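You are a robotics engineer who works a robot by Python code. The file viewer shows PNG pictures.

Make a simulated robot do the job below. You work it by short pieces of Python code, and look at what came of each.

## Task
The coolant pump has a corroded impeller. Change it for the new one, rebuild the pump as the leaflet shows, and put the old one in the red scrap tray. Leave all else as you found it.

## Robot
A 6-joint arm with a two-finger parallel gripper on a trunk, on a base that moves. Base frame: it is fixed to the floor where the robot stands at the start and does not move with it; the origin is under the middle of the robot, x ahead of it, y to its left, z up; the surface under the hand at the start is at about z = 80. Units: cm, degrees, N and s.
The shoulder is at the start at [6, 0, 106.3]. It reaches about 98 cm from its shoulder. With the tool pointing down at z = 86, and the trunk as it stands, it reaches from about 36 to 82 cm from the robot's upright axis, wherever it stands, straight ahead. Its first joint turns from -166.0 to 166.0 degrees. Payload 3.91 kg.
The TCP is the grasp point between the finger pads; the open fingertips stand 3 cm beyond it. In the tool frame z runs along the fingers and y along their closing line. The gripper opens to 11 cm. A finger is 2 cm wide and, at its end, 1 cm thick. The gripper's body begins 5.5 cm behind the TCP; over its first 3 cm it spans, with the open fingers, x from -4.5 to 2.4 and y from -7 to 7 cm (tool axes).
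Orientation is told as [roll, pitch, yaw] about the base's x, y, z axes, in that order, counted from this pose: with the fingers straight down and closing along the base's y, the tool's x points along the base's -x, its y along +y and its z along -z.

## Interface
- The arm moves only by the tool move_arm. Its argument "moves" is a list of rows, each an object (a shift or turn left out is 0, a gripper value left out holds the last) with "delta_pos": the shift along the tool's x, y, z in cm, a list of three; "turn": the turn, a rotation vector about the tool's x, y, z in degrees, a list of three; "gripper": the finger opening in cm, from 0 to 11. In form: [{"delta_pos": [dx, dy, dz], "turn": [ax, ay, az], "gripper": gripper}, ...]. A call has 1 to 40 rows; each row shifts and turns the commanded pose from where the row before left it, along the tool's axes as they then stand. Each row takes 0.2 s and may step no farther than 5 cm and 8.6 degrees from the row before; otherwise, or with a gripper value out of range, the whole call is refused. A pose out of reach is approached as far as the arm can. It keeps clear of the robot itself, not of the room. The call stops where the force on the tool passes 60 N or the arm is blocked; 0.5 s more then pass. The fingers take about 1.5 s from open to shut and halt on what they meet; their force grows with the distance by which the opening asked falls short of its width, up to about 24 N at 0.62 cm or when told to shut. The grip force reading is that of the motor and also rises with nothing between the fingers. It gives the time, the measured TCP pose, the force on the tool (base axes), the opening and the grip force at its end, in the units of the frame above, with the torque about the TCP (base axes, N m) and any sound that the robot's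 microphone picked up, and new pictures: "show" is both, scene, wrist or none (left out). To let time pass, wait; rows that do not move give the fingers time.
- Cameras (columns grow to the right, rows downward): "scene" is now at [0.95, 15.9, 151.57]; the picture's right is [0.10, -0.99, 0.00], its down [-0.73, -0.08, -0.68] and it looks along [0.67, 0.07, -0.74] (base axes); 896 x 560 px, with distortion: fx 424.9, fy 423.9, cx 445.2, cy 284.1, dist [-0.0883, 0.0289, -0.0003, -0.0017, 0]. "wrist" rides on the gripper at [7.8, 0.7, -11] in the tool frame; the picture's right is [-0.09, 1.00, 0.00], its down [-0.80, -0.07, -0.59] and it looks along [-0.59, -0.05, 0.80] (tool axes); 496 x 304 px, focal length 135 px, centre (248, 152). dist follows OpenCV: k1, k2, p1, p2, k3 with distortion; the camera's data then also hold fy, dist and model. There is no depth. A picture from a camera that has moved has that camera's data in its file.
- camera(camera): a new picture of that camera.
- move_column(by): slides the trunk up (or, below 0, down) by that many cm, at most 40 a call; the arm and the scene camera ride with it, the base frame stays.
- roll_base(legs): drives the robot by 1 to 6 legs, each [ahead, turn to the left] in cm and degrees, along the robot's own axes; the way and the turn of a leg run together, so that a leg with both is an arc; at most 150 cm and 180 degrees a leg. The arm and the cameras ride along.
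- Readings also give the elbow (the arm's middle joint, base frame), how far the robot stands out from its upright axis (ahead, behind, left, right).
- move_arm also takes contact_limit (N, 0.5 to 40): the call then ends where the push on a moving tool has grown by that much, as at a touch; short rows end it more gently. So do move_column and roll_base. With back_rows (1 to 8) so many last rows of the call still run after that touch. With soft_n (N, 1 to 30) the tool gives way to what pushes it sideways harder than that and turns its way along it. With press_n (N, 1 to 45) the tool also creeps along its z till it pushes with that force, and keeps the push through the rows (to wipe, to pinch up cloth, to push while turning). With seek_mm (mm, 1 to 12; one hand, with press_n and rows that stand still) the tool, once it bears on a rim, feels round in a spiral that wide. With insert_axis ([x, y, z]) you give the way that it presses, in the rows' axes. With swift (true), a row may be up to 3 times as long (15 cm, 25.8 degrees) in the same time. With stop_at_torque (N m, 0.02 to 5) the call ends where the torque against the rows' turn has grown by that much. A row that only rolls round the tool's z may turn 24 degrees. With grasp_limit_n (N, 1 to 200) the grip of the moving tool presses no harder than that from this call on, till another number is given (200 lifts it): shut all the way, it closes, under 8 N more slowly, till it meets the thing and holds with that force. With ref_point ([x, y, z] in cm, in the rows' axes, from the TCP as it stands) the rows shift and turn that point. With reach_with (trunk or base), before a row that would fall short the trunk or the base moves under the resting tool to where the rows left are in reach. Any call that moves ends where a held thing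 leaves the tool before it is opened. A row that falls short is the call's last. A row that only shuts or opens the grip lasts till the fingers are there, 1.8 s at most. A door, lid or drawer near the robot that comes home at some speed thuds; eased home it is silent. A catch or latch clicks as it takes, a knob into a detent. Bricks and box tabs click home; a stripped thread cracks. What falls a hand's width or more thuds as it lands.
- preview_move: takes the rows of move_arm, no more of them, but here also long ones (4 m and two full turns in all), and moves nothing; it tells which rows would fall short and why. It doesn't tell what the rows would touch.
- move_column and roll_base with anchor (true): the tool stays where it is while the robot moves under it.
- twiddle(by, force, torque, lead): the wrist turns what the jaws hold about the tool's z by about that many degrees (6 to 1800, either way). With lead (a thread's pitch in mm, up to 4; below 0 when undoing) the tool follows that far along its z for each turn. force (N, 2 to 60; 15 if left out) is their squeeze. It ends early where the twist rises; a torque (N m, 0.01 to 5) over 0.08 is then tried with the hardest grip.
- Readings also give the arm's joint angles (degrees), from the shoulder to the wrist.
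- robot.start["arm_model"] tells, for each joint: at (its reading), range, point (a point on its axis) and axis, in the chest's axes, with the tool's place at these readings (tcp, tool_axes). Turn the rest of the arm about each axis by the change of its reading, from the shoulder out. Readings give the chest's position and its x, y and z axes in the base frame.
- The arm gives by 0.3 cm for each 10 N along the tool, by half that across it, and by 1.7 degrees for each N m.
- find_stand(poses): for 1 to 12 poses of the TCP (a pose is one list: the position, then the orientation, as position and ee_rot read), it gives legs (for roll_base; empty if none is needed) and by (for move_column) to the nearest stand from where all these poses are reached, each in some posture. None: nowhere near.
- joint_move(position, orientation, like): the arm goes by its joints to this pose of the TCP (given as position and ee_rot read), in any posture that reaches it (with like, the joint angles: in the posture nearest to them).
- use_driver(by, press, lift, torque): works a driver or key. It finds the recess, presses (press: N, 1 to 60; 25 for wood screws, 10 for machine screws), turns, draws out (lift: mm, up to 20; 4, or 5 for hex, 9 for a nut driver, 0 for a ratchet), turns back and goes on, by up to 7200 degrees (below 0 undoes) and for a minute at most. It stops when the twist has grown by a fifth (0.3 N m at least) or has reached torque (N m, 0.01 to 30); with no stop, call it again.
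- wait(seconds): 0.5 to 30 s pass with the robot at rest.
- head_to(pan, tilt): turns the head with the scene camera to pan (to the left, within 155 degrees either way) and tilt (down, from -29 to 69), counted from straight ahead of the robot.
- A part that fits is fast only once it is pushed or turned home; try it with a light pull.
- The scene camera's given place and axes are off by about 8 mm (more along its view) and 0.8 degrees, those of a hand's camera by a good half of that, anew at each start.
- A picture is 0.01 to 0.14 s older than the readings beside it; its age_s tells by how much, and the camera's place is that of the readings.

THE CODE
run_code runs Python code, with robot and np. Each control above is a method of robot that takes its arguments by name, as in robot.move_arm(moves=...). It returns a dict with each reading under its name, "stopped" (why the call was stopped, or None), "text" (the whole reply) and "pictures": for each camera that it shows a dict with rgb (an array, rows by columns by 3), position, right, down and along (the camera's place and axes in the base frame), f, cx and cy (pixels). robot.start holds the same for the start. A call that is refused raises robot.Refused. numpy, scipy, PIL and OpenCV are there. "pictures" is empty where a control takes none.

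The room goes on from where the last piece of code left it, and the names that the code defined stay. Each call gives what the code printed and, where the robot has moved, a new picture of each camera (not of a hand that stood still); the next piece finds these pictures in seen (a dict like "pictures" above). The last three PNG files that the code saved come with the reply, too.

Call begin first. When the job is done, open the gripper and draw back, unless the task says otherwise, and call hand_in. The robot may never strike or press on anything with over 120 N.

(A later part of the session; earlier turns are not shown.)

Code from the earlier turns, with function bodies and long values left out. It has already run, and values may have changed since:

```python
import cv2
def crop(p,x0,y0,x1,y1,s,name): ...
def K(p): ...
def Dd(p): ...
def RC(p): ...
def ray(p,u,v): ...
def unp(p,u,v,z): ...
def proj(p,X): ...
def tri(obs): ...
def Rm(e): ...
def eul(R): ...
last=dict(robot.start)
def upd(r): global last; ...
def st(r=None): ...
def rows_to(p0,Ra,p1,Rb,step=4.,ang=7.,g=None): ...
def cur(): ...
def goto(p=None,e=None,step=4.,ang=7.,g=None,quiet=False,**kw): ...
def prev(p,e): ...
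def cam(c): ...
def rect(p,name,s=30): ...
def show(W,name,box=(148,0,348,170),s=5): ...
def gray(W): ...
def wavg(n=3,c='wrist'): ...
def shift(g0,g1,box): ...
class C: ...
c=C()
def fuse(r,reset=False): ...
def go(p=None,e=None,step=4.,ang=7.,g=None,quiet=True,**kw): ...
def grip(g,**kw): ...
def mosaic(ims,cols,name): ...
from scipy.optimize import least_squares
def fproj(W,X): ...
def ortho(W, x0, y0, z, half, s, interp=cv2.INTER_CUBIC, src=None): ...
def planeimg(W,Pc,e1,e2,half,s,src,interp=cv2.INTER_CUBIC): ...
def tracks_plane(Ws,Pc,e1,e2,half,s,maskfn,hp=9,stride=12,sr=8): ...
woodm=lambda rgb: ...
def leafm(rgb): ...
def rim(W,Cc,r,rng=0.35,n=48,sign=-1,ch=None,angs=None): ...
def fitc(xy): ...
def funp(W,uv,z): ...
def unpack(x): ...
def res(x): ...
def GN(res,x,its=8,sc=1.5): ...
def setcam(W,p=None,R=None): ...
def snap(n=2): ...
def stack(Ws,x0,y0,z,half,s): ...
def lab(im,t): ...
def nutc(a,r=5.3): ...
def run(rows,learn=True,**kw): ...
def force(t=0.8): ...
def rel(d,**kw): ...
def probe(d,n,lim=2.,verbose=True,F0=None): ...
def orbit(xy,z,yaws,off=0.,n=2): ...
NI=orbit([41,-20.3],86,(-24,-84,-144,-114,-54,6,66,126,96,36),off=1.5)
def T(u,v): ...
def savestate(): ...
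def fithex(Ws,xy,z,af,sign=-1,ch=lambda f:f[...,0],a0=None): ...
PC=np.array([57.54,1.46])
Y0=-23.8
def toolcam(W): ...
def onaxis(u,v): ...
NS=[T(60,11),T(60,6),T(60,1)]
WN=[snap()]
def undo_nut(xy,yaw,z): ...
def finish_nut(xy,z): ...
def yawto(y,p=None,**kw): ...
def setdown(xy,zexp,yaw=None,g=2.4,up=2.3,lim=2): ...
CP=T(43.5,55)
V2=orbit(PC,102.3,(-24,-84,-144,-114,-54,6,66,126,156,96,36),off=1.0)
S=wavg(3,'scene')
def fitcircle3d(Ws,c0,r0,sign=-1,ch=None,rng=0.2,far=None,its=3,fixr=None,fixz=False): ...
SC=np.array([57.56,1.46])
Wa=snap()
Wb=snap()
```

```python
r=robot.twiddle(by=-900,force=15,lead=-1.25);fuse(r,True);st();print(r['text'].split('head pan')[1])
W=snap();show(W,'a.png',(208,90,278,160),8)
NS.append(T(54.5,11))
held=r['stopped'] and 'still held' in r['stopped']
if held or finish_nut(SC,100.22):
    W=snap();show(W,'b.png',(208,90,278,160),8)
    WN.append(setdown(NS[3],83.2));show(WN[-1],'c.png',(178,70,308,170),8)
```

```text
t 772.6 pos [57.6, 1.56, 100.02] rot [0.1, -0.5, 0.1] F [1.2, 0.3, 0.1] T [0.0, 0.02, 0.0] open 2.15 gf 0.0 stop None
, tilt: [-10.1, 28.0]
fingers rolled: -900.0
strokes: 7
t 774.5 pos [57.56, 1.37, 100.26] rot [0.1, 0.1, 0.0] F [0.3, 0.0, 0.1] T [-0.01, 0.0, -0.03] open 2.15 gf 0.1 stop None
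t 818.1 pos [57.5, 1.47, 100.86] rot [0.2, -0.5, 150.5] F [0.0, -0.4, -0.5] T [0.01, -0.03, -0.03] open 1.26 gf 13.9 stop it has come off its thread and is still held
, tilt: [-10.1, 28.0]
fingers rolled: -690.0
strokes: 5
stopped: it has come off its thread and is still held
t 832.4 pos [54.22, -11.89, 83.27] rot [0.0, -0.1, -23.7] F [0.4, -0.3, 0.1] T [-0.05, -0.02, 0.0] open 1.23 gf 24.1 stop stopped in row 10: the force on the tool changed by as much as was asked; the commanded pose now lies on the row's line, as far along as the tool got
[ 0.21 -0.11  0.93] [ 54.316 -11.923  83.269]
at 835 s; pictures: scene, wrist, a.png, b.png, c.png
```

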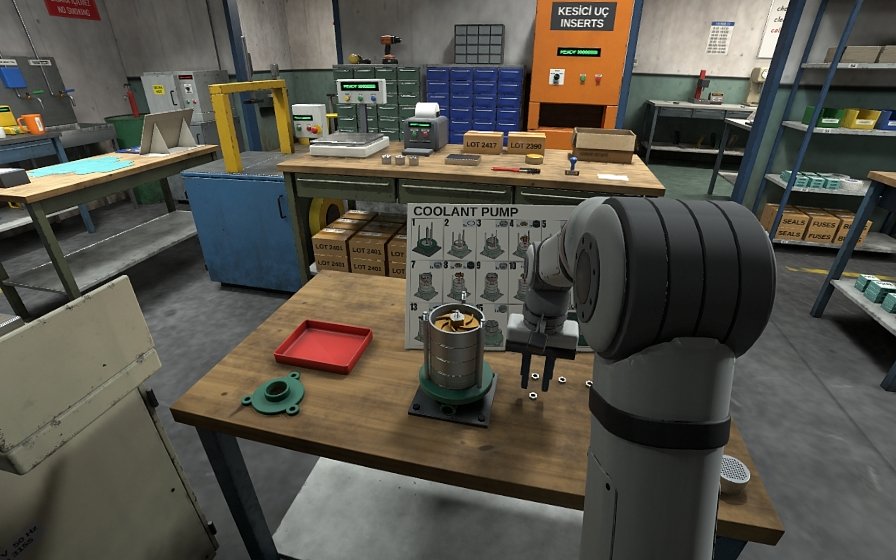

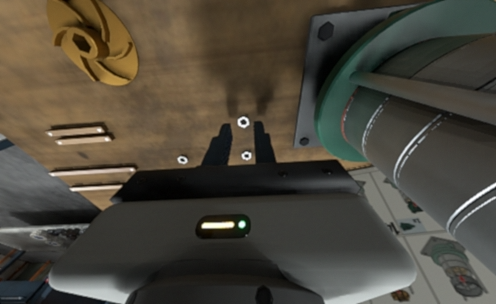

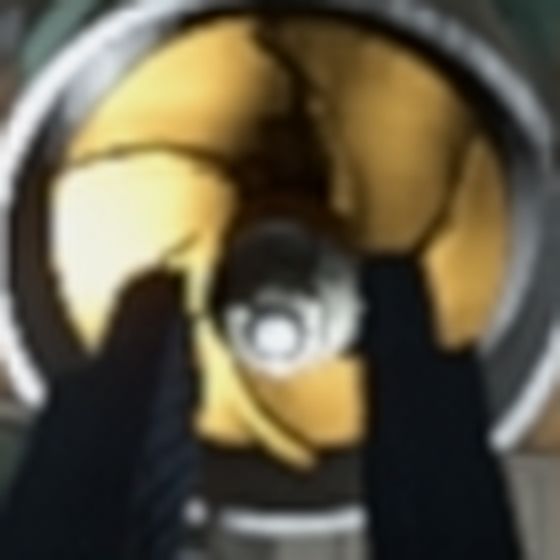

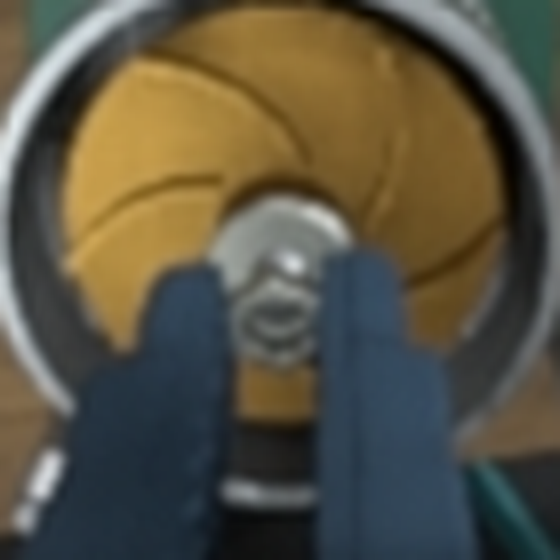

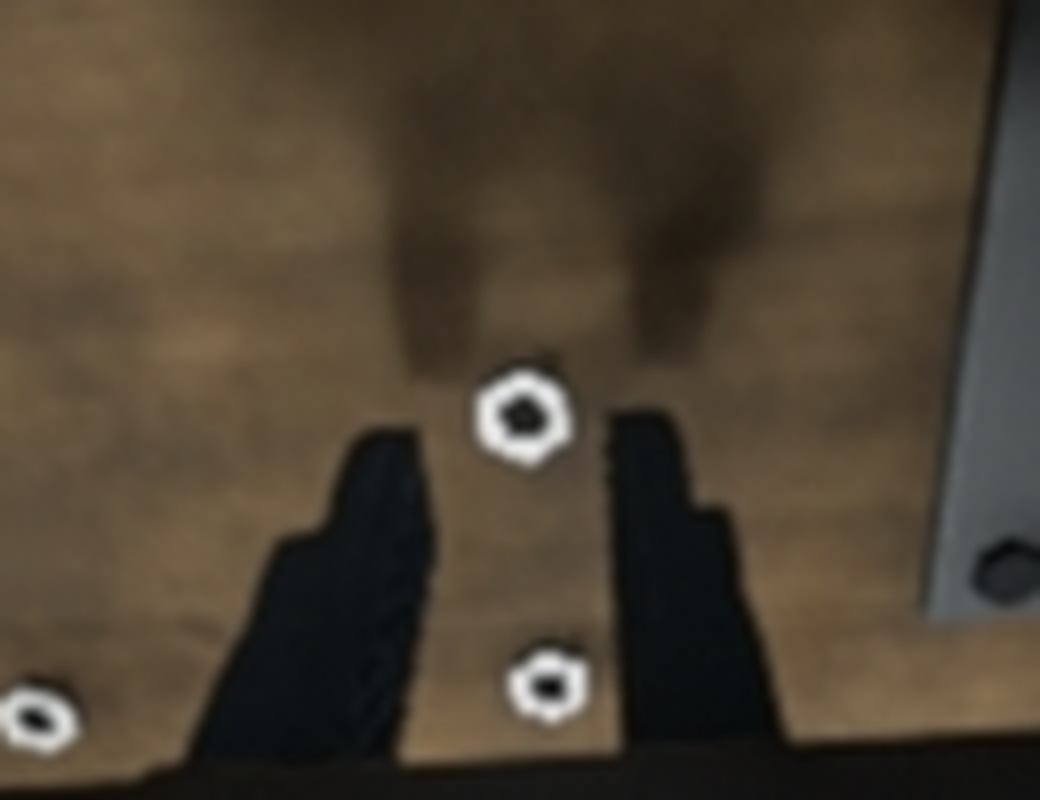

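```python
go([*c.p[:2],104.5]);go([*SC,104.5],Y0,g=3.4);go([*SC,102]);Ww0=snap(3);go([*SC,100.5]);r=go([*SC,99.42],step=0.15,contact_limit=2.5,quiet=False)
Ww1=snap(3);grip(0,grasp_limit_n=15);st();Ww2=snap(3)
L=probe([0,0,0.2],9,4,F0=np.zeros(3))
Ww3=snap(3)
def zoom(W,box=(213,100,273,155),s=8): 
    x0,y0,x1,y1=box;return cv2.resize(W['rgb'][y0:y1,x0:x1],None,fx=s,fy=s,interpolation=cv2.INTER_CUBIC)
mosaic([zoom(w) for w in (Ww0,Ww1,Ww2,Ww3)],2,'a.png')
S=wavg(3,'scene');crop(S,420,270,500,350,10,'c.png')
```

```text
t 841.8 pos [57.61, 1.46, 99.46] rot [0.0, -0.2, -23.5] F [0.9, -0.5, -0.1] T [0.0, 0.01, 0.0] open 3.42 gf 0.1 stop None
t 843.2 pos [57.56, 1.46, 99.42] rot [0.0, -0.2, -23.7] F [0.1, 0.1, 0.5] T [-0.02, -0.02, -0.02] open 2.36 gf 14.0 stop None
[57.565  1.46  99.624] [-0.09  0.05  0.06] [57.57, 1.45, 99.62] 2.31
[57.565  1.46  99.824] [-0.02  0.35 -0.32] [57.67, 1.46, 99.79] 2.31
[ 57.565   1.46  100.024] [-0.05 -0.12 -0.05] [57.63, 1.55, 100.0] 2.31
[ 57.565   1.46  100.224] [-0.06  0.   -0.21] [57.58, 1.42, 100.21] 2.31
[ 57.565   1.46  100.424] [-0.13  0.26  0.03] [57.59, 1.4, 100.26] 2.31
[ 57.565   1.46  100.624] [-0.08  0.41 -0.23] [57.62, 1.41, 100.63] 2.31
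[ 57.565   1.46  100.824] [-0.02  0.44  0.26] [57.57, 1.48, 100.89] 2.31
[ 57.565   1.46  101.024] [-0.1  -0.24 -0.2 ] [57.68, 1.41, 100.92] 2.31
[ 57.565   1.46  101.224] [ 0.03 -0.01  0.16] [57.61, 1.48, 101.1] 2.31
at 855 s; pictures: scene, wrist, a.png, c.png
```

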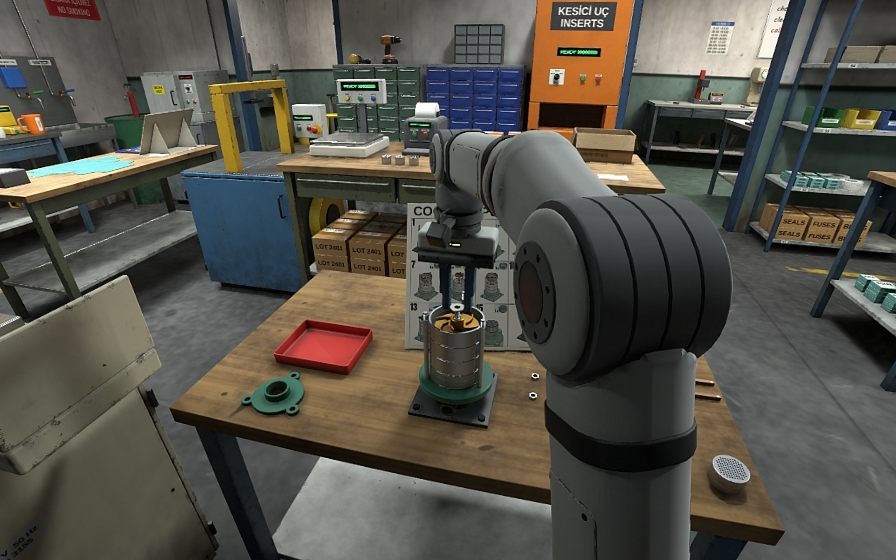

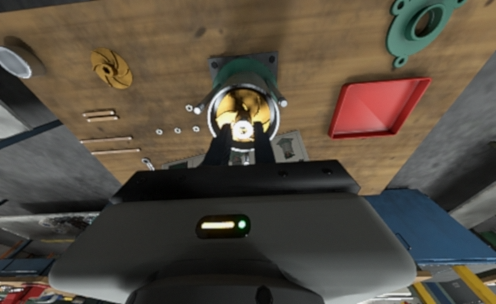

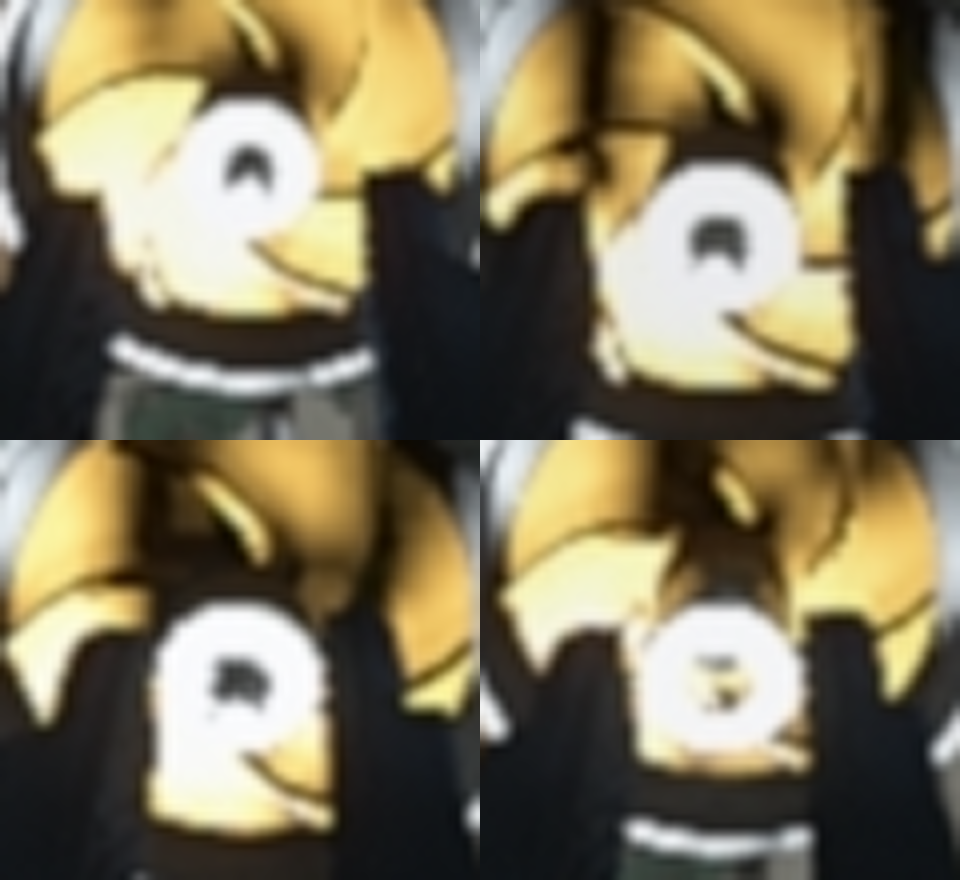

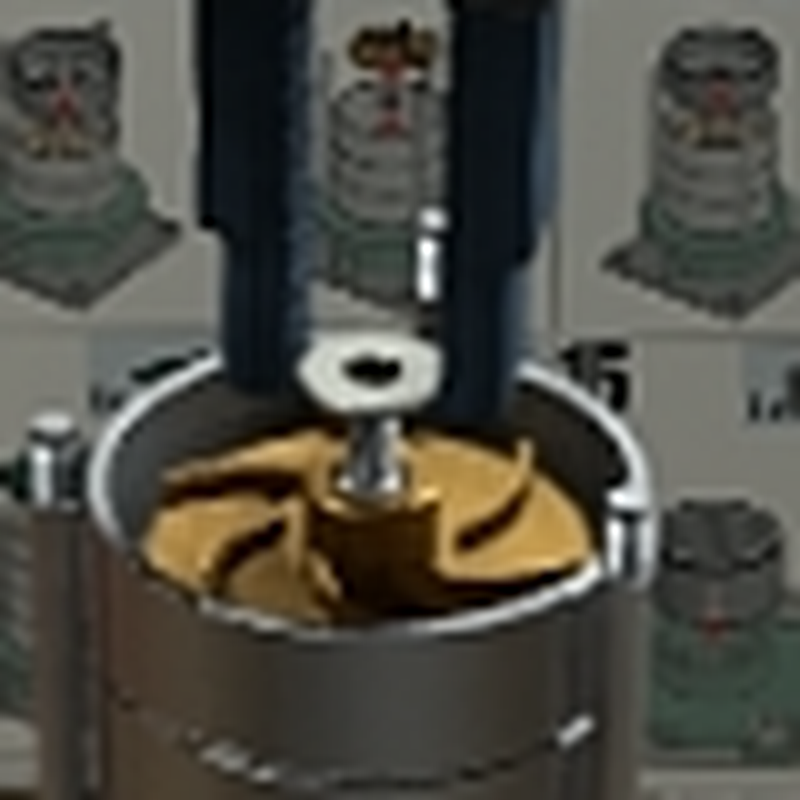

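```python
NQ=[fithex([WN[i]],NS[i],80.65,1.33) for i in range(4)];print(np.array(NQ),np.array(NS))
go([*SC,104.5]);WP=NQ[3][:2];go([*WP,104.5],step=3);go([*WP,85],step=3);go([*WP,83.8],step=0.4)
L=probe([0,0,-0.07],10,1.0)
W=snap();show(W,'a.png',(208,90,278,160),8)
```

```text
[[ 59.266 -14.143   6.251   1.383  10.926]
 [ 57.327 -18.736   9.419   1.372  11.101]
 [ 55.3   -23.303   7.706   1.379  11.323]
 [ 54.258 -11.904   8.862   1.393  10.98 ]] [[ 59.337 -14.148]
 [ 57.319 -18.723]
 [ 55.301 -23.298]
 [ 54.304 -11.929]]
[ 54.262 -11.905  83.738] [-0.07  0.04 -0.33] [54.21, -11.92, 83.78] 2.31
[ 54.262 -11.905  83.668] [-0.01 -0.12 -0.39] [54.22, -11.92, 83.75] 2.31
[ 54.262 -11.905  83.598] [0.39 0.18 1.02] [54.28, -11.95, 83.7] 2.31
at 865 s; pictures: scene, wrist, a.png
```

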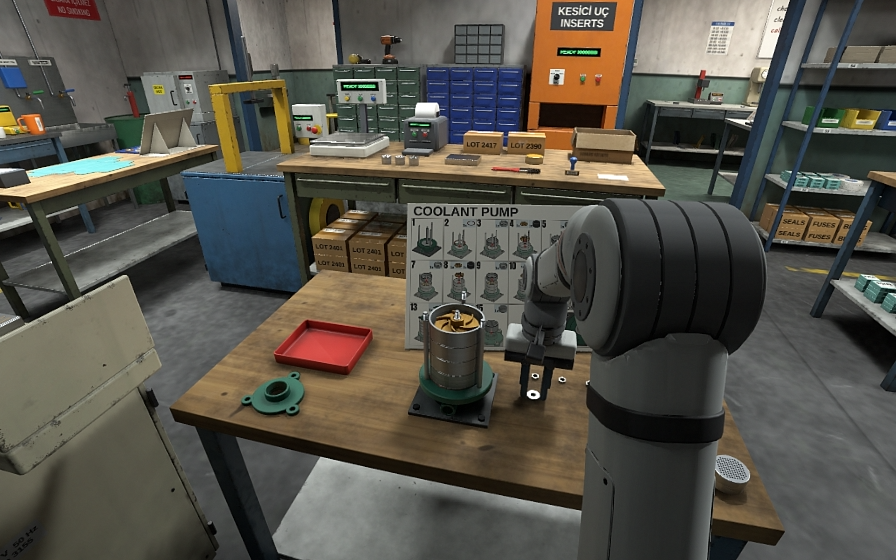

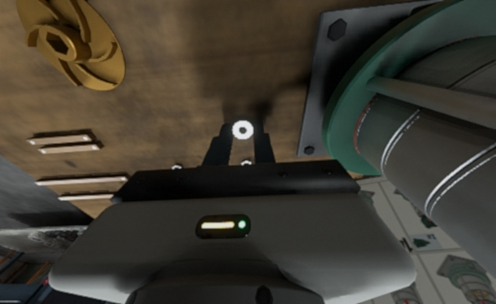

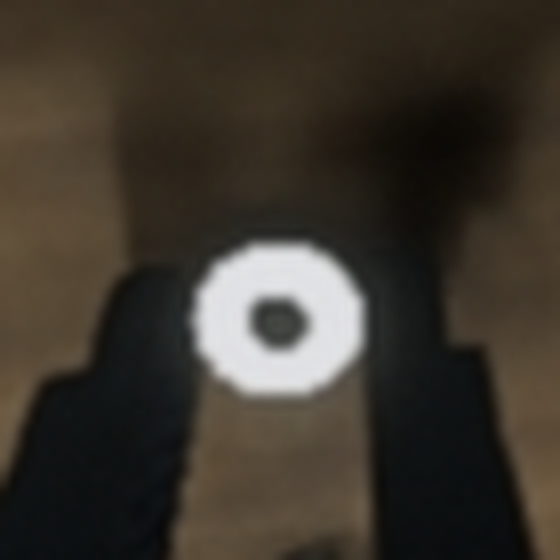

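```python
WASHp=c.p.copy();grip(2.7);grip(3.4);go([*WP,86],step=0.6);Wwash=snap();go([*WP,104.5]);go([*SC,104.5]);grip(11)
V3=orbit(SC,102.0,(-24,-84,-144,-114,-54,6,66,126,96,36),off=1.0)
mosaic([lab(stack(V3,*SC,z,1.7,65),round(z,2)) for z in np.arange(98.2,95.9,-0.2)],6,'a.png')
mosaic([zoom(W,(218,90,268,140),6) for W in V3],5,'b.png')
show(Wwash,'c.png',(208,90,278,160),6)
```

```text
at 896 s; pictures: scene, wrist, a.png, b.png, c.png
```

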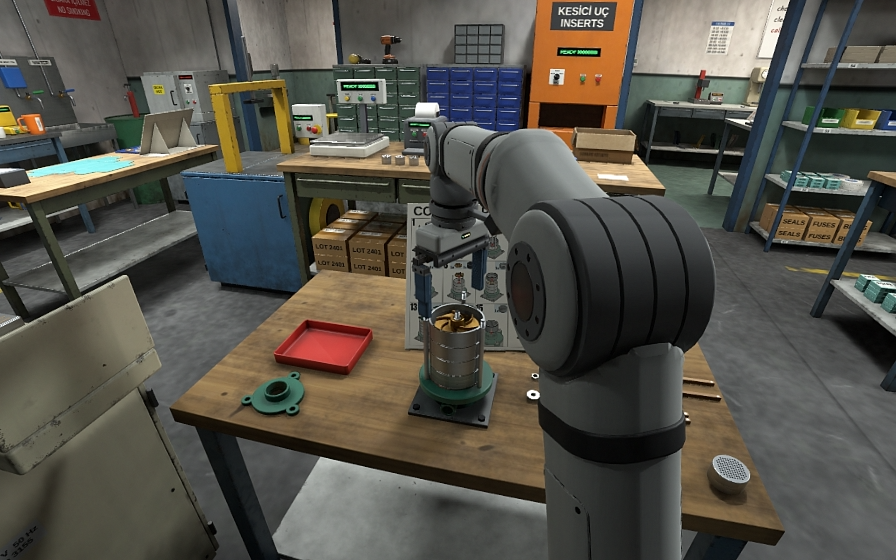

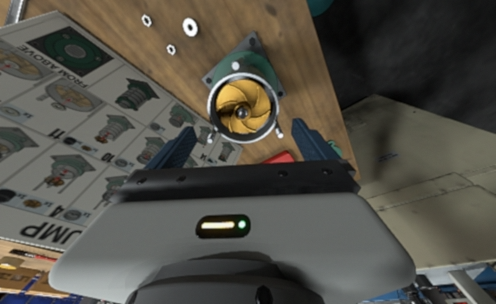

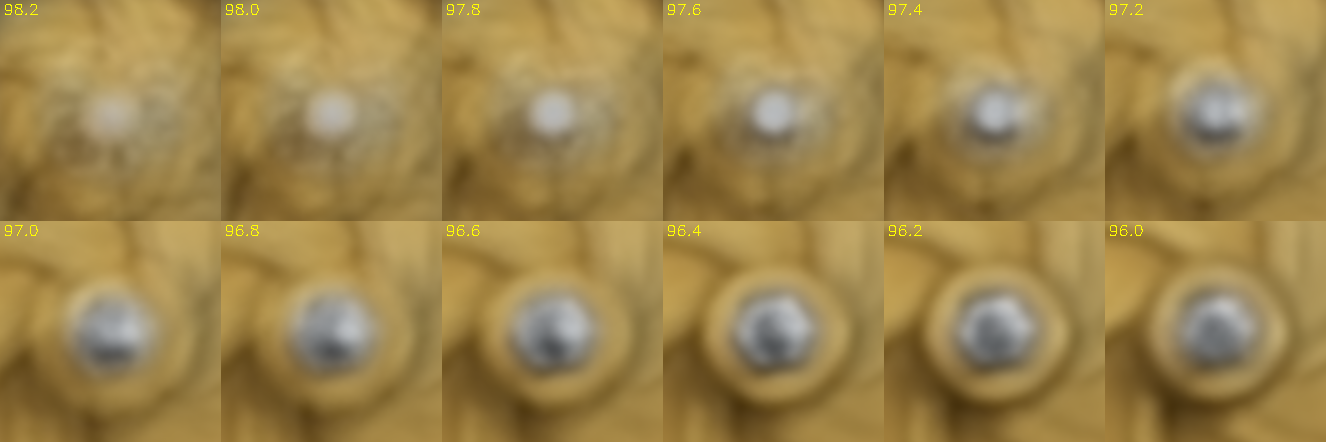

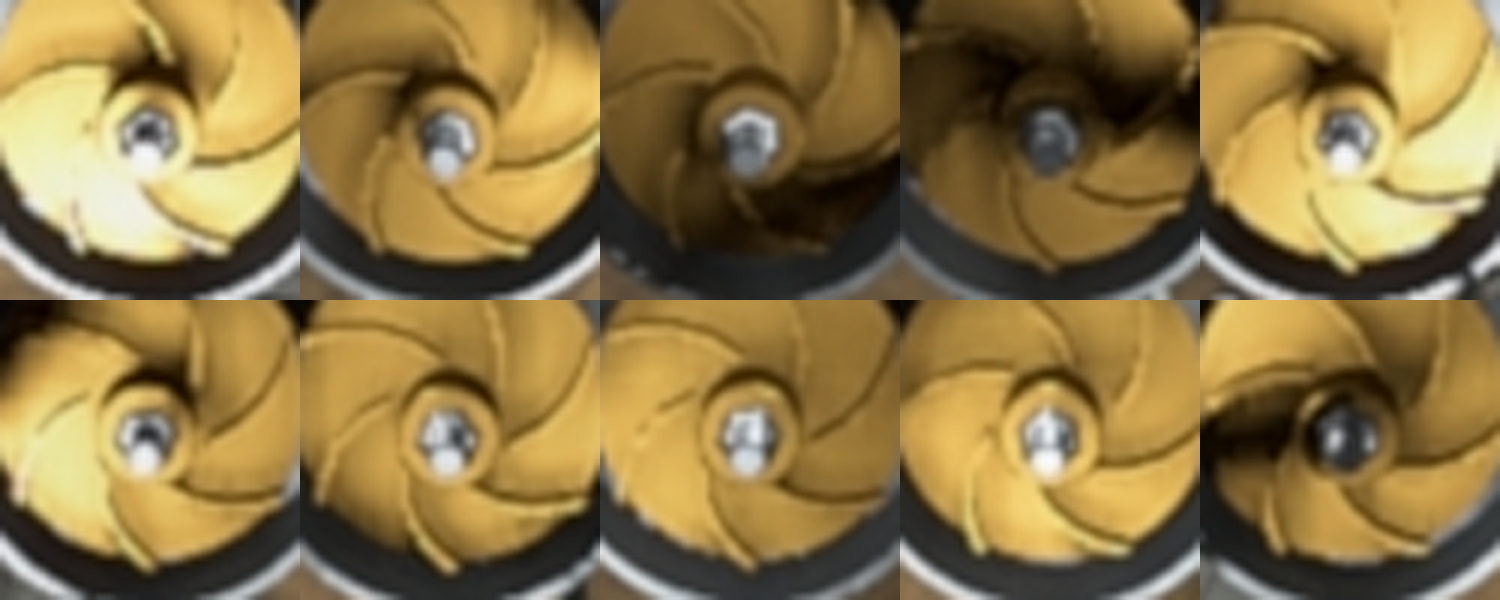

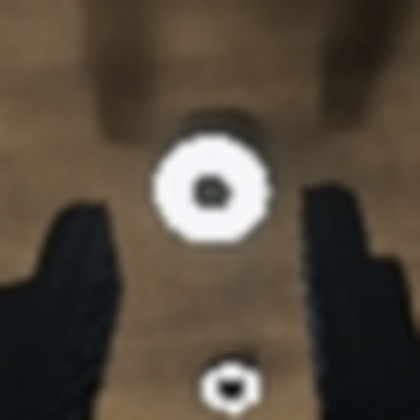

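```python
for z in (96.3,96.4,96.5,96.6): print(z,fithex(V3,SC,z,1.15,sign=1,ch=lambda f:(f[...,0]-f[...,2])/(f.sum(2)+20)*100))
print('hub',fitcircle3d(V3,[*SC,96.5],1.1,far=False))
print('hub new',fitcircle3d(NI,[40.93,-20.46,81.6],1.1,far=False))
print('disc',fitcircle3d(V3,[*SC,95.2],3.6,ch=lambda f:f[...,0]-f[...,2]))
go([*SC,102],Y0,g=3.0);go([*SC,100.3]);go([*SC,99.5],step=0.2,contact_limit=2.5)
L=probe([0,0,-0.08],14,1.5)
```

```text
96.3 [57.598  1.43   5.15   1.131  1.058]
96.4 [57.594  1.432  3.923  1.134  1.041]
96.5 [57.59   1.4    1.095  1.158  1.006]
96.6 [57.642  1.468  5.716  1.251  0.956]
hub [57.554  1.418 95.931  0.985  0.019]
hub new [ 40.93  -20.482  81.298   1.017   0.02 ]
disc [57.566  1.428 95.072  3.623  0.032]
[57.567  1.463 99.421] [-0.06  0.07  0.31] [57.64, 1.44, 99.49] 2.97
[57.567  1.463 99.341] [-0.33  0.08 -0.14] [57.64, 1.44, 99.49] 2.97
[57.567  1.463 99.261] [-0.05  0.05  0.13] [57.67, 1.52, 99.27] 2.97
[57.567  1.463 99.181] [0.42 0.   0.  ] [57.69, 1.54, 99.17] 2.97
[57.567  1.463 99.101] [ 0.15 -0.06  0.06] [57.69, 1.54, 99.17] 2.97
[57.567  1.463 99.021] [-0.11  0.08  0.17] [57.73, 1.49, 99.04] 2.97
[57.567  1.463 98.941] [0.06 0.24 0.21] [57.64, 1.47, 98.96] 2.97
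[57.567  1.463 98.861] [-0.48 -0.09  0.18] [57.64, 1.48, 98.96] 2.97
[57.567  1.463 98.781] [-0.11 -0.04  0.34] [57.62, 1.39, 98.77] 2.97
[57.567  1.463 98.701] [-0.23  0.26  0.23] [57.49, 1.39, 98.79] 2.97
[57.567  1.463 98.621] [0.14 0.24 0.55] [57.65, 1.48, 98.58] 2.97
[57.567  1.463 98.541] [-0.02  0.15  2.87] [57.65, 1.48, 98.57] 2.96
at 915 s; pictures: scene, wrist
```

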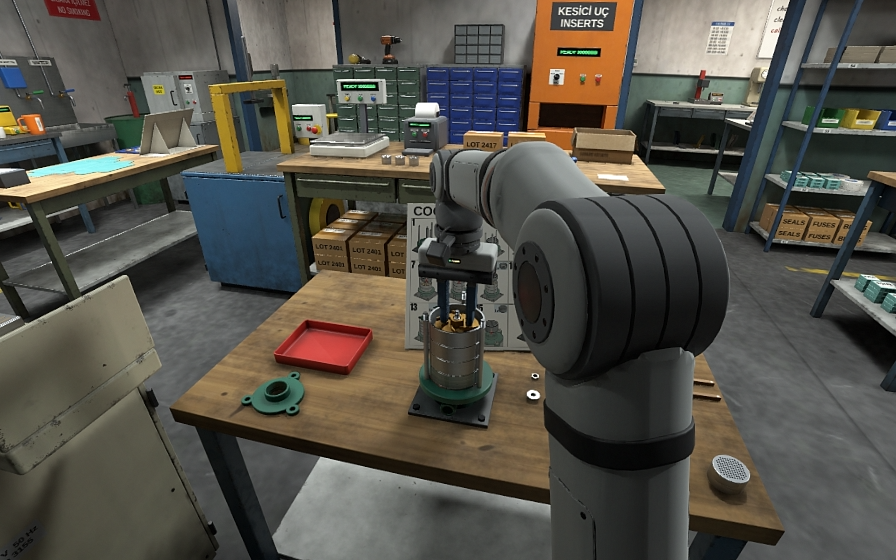

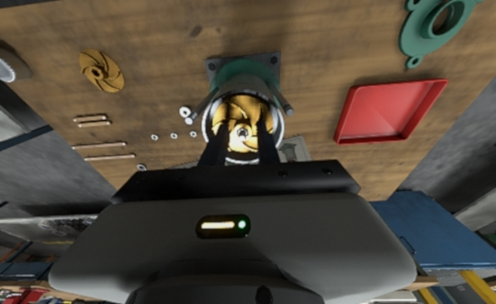

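```python
go([*SC,98.95],learn=False);go([*SC,98.75],learn=False);Wi0=snap(3);grip(0,grasp_limit_n=200);st();print(force());Wi1=snap(3)
L=probe([0,0,0.2],10,7,F0=np.zeros(3))
Wi2=snap(3)
mosaic([zoom(w,(198,85,288,165),5) for w in (Wi0,Wi1,Wi2)],3,'a.png')
S=wavg(3,'scene');crop(S,420,270,500,350,10,'c.png')
```

```text
t 917.2 pos [57.51, 1.5, 98.68] rot [-0.2, 0.1, -23.7] F [0.7, -0.5, -0.4] T [0.03, -0.03, -0.01] open 2.1 gf 23.5 stop None
[-0.21  0.31  0.22]
[57.56  1.46 98.95] [-0.27 -0.04 -1.17] [57.6, 1.5, 98.87] 2.09
[57.56  1.46 99.15] [-0.31 -0.28 -1.33] [57.53, 1.41, 99.0] 2.09
[57.56  1.46 99.35] [-0.94 -0.37 -1.09] [57.56, 1.41, 99.36] 2.09
[57.56  1.46 99.55] [-0.85 -0.06 -1.43] [57.46, 1.49, 99.44] 2.09
[57.56  1.46 99.75] [-0.91  0.13 -1.47] [57.53, 1.49, 99.75] 2.09
[57.56  1.46 99.95] [-0.88  0.   -1.38] [57.58, 1.43, 99.97] 2.09
[ 57.56   1.46 100.15] [-0.06  0.16 -1.01] [57.57, 1.4, 100.26] 2.09
[ 57.56   1.46 100.35] [ 0.35 -0.05 -1.01] [57.56, 1.47, 100.21] 2.09
[ 57.56   1.46 100.55] [-0.04  0.18 -1.14] [57.43, 1.38, 100.5] 2.09
[ 57.56   1.46 100.75] [-0.25 -0.02 -0.89] [57.62, 1.42, 100.63] 2.09
at 932 s; pictures: scene, wrist, a.png, c.png
```

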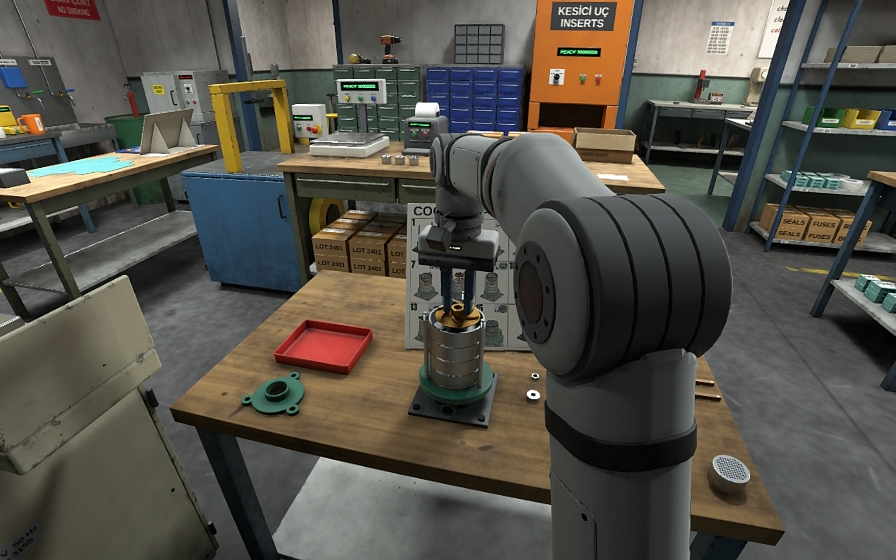

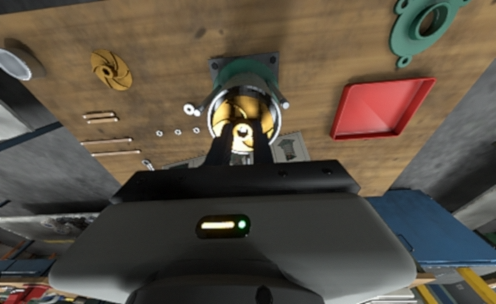

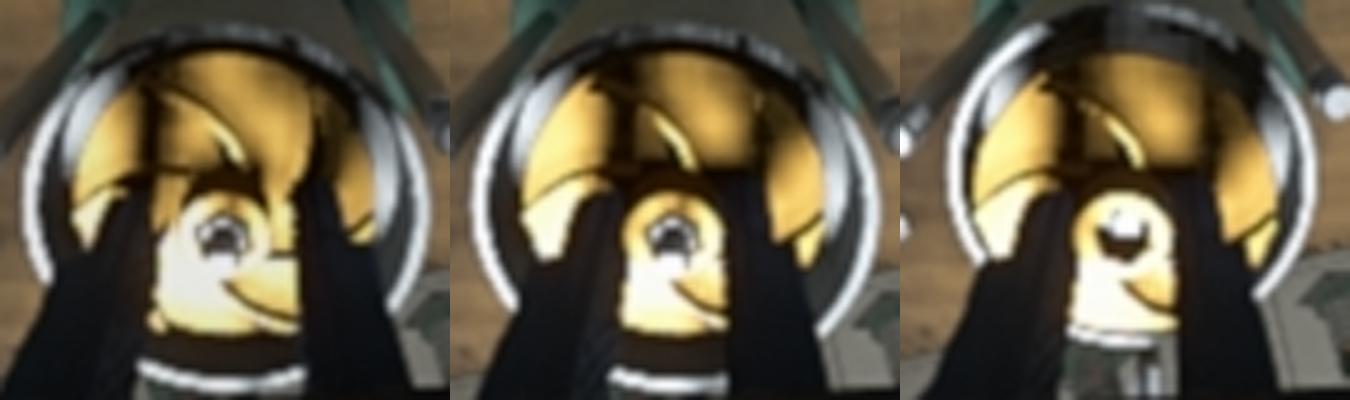

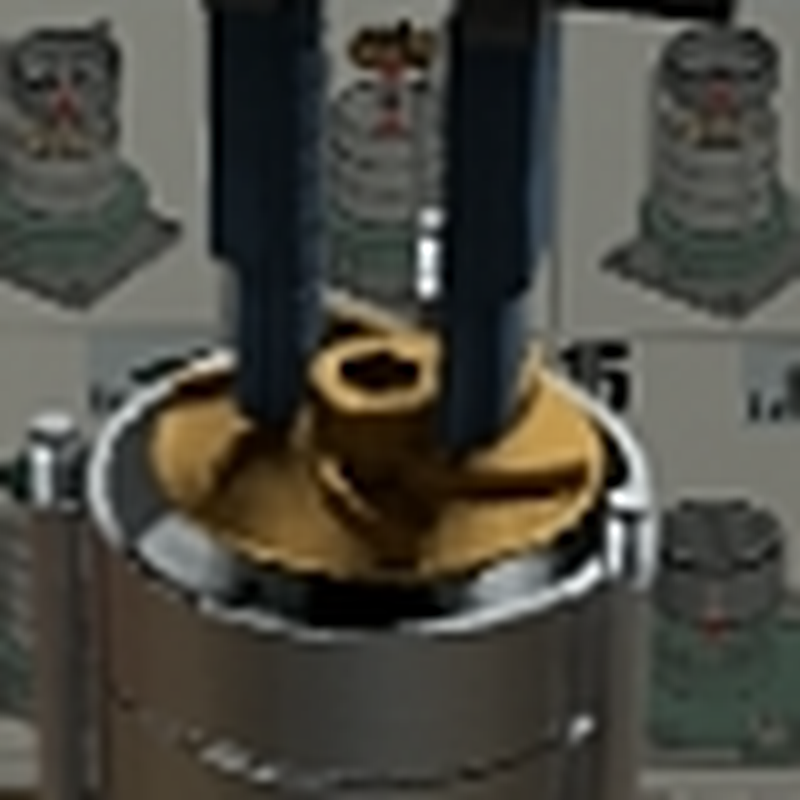

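```python
go([*SC,102.5],step=0.3,contact_limit=3);go([*SC,105]);I4=T(42,9)
go([*I4,105],step=3);go([*I4,86],step=3);go([*I4,84.5],step=0.5);go([*I4,84.2],step=0.2)
L=probe([0,0,-0.07],10,1.5)
Wi4=snap(3)
if np.linalg.norm(L[-1,3:])>1.5:
    I4p=c.p.copy();grip(2.4);grip(3.0);go([*I4,86],step=0.6);Wi4b=snap(3);go([*I4,104.5]);go([*SC,104.5]);grip(11)
    V4=orbit(SC,102.0,(-24,-84,-144,-114,-54,6,66,126,96,36),off=2.0)
    mosaic([lab(stack(V4,*SC,z,5,44),round(z,2)) for z in (96.4,95.5,94.8,94.3,93.8,93.3)],3,'a.png')
    mosaic([zoom(W,(193,50,293,140),4) for W in V4[:6]],3,'b.png')
    S=wavg(3,'scene');crop(S,420,270,500,350,10,'c.png')
```

```text
[42.062 -8.715 84.13 ] [-0.15 -0.14 -0.39] [41.98, -8.6, 84.27] 2.09
[42.062 -8.715 84.06 ] [ 0.27  0.01 -0.29] [42.06, -8.61, 84.08] 2.09
[42.062 -8.715 83.99 ] [-0.06 -0.19 -0.27] [42.0, -8.57, 84.01] 2.09
[42.062 -8.715 83.92 ] [-0.08 -0.44  0.49] [42.02, -8.63, 83.95] 2.09
[42.062 -8.715 83.85 ] [-0.12 -0.26  0.51] [42.02, -8.63, 83.95] 2.09
[42.062 -8.715 83.78 ] [-0.58 -0.14  3.88] [42.02, -8.63, 83.95] 2.09
at 979 s; pictures: scene, wrist, a.png, b.png, c.png
```

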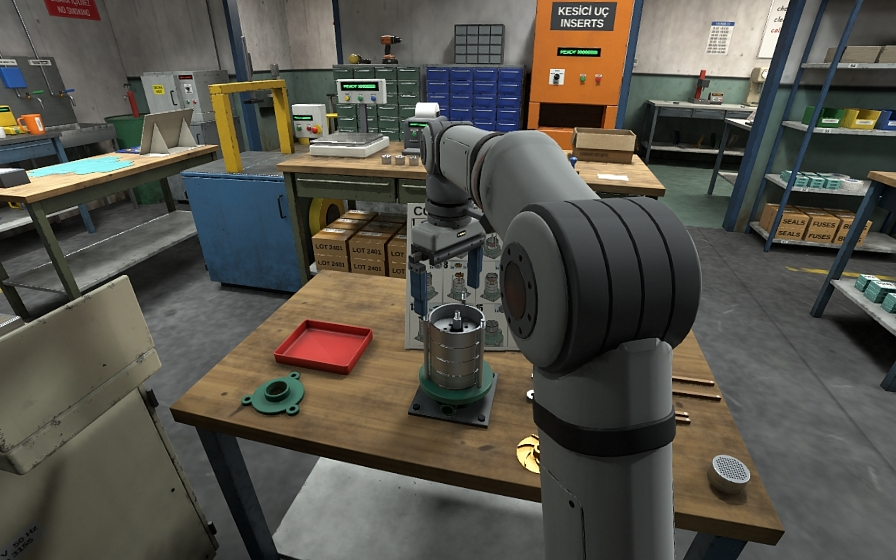

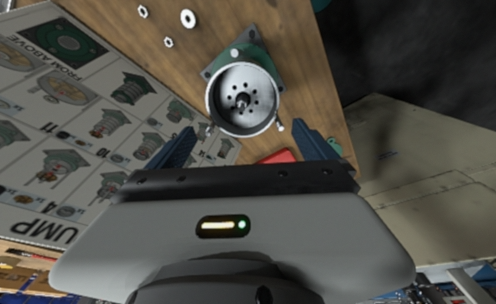

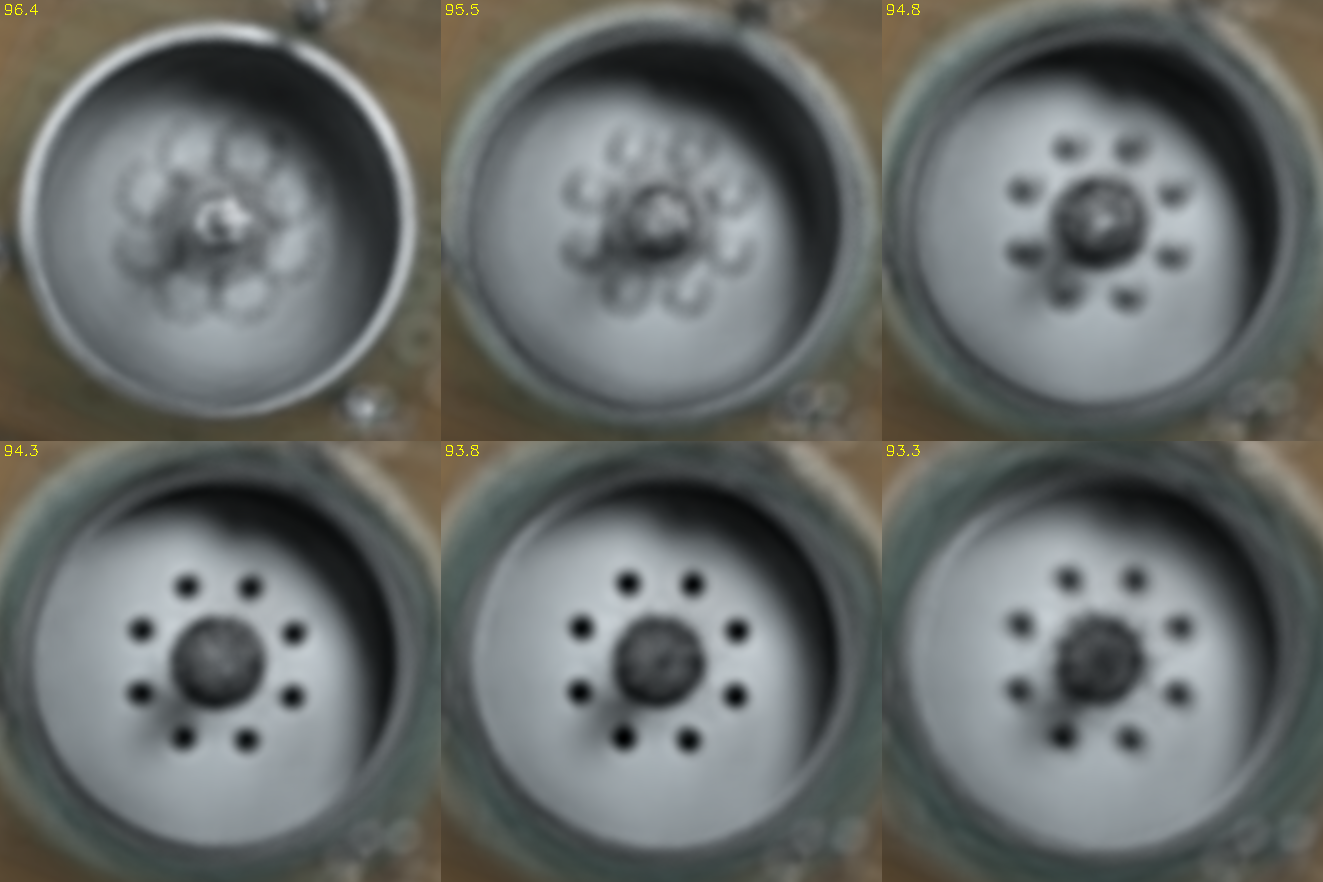

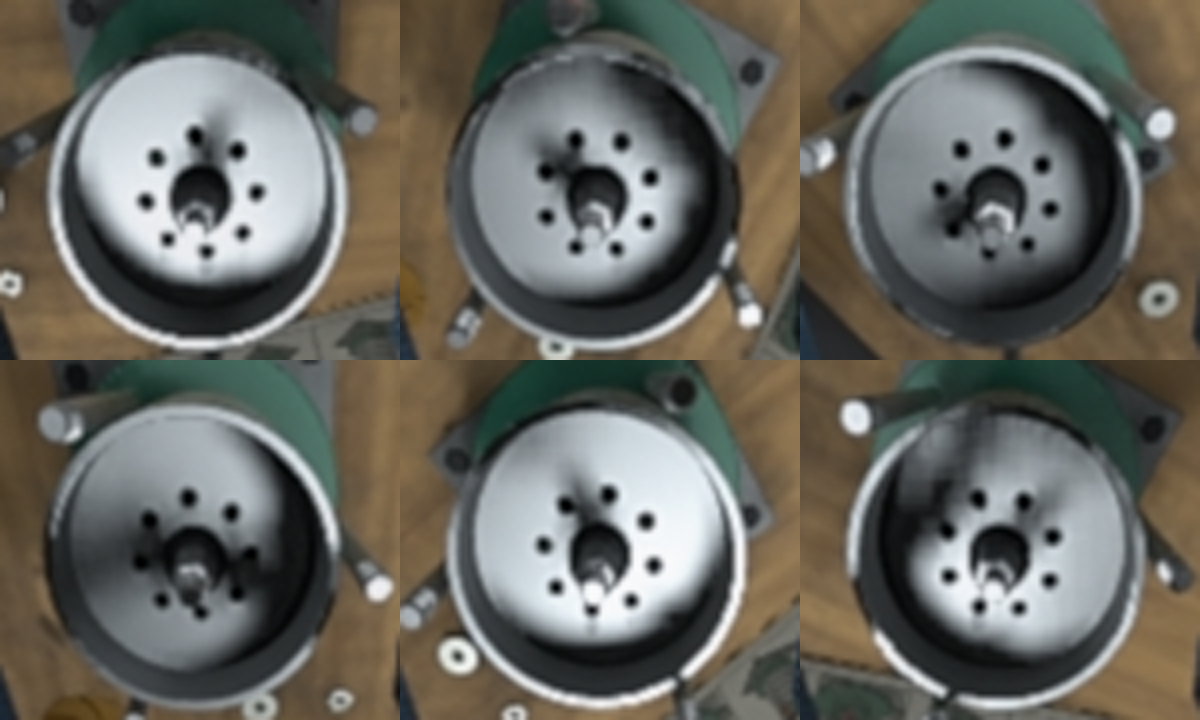

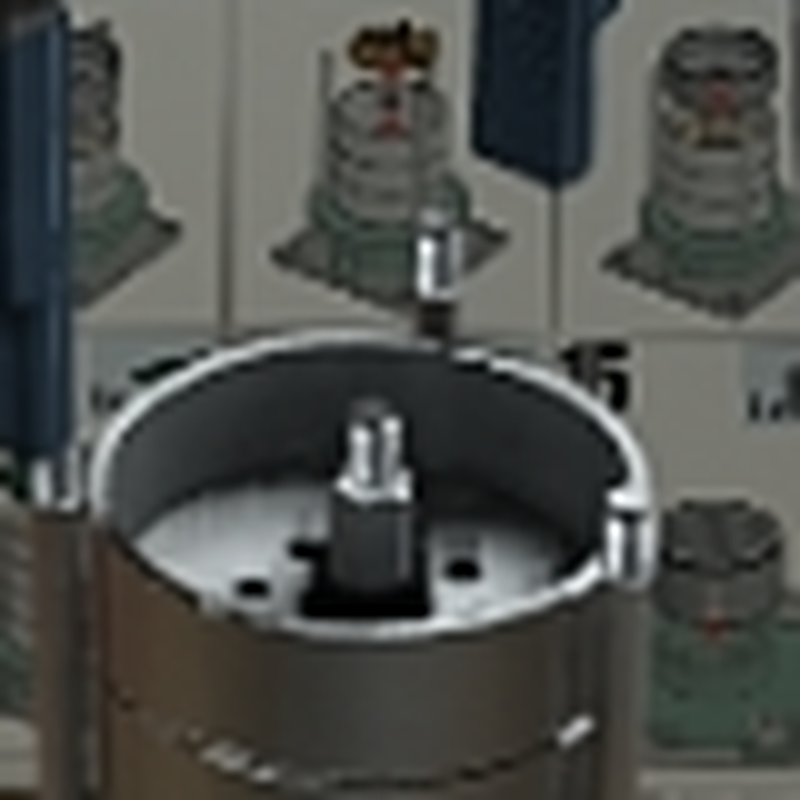

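```python
print('sp',fitcircle3d(V4,[*SC,94.8],0.95,sign=1,far=True,fixz=True),fitcircle3d(V4,[*SC,94.0],1.05,sign=1,far=False,fixz=True))
go([*SC,102],Y0,g=2.9);go([*SC,99.5],step=1);go([*SC,97.4],step=0.2,contact_limit=2.5)
L=probe([0,0,-0.08],10,1.5)
zf=c.p[2]+L[-1,5]/33;print('floor',zf-3)
go([*SC,zf+0.3],learn=False);go([*SC,zf+0.12],learn=False);Ws0=snap(3);grip(0,grasp_limit_n=15);st();print(force());SP4z=c.p[2]
L=probe([0,0,0.25],8,5,F0=np.zeros(3))
Ws1=snap(3)
mosaic([zoom(w,(208,95,278,160),7) for w in (Ws0,Ws1)],2,'a.png')
S=wavg(3,'scene');crop(S,420,270,500,350,10,'c.png')
```

```text
sp [57.53   1.478 94.8    0.97   0.033] [57.534  1.518 94.     1.044  0.021]
[57.565  1.457 97.322] [-0.1   0.46 -0.39] [57.63, 1.33, 97.21] 2.95
[57.565  1.457 97.242] [-0.68  0.16 -0.24] [57.63, 1.33, 97.21] 2.95
[57.565  1.457 97.162] [-0.24 -0.14 -0.04] [57.67, 1.43, 97.15] 2.95
[57.565  1.457 97.082] [-0.54  0.08 -0.06] [57.48, 1.41, 97.26] 2.95
[57.565  1.457 97.002] [-0.86  0.4   0.03] [57.51, 1.51, 97.07] 2.95
[57.565  1.457 96.922] [-0.41  0.17 -0.26] [57.51, 1.51, 97.07] 2.95
[57.565  1.457 96.842] [-0.33  0.48  1.08] [57.62, 1.48, 96.85] 2.95
[57.565  1.457 96.762] [-0.33  0.31  2.96] [57.62, 1.48, 96.84] 2.95
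floor 93.85169696969704
t 997.0 pos [57.72, 1.5, 97.03] rot [0.0, -0.2, -23.9] F [-0.2, -0.1, -0.1] T [-0.02, 0.01, -0.03] open 1.93 gf 13.5 stop None
[-0.42 -0.1   0.47]
[57.56   1.46  97.222] [-0.05 -0.1   0.  ] [57.61, 1.45, 97.34] 1.92
[57.56   1.46  97.472] [-0.19  0.04 -0.15] [57.7, 1.43, 97.38] 1.92
[57.56   1.46  97.722] [-0.44 -0.06  0.11] [57.56, 1.59, 97.62] 1.92
[57.56   1.46  97.972] [-0.26  0.09 -0.12] [57.64, 1.51, 98.01] 1.92
[57.56   1.46  98.222] [0.1  0.22 0.08] [57.55, 1.38, 98.27] 1.92
[57.56   1.46  98.472] [-0.07  0.03 -0.23] [57.73, 1.46, 98.52] 1.92
[57.56   1.46  98.722] [ 0.09 -0.26 -0.25] [57.62, 1.39, 98.6] 1.92
[57.56   1.46  98.972] [-0.1  -0.48  0.08] [57.54, 1.44, 98.97] 1.92
at 1008 s; pictures: scene, wrist, a.png, c.png
```

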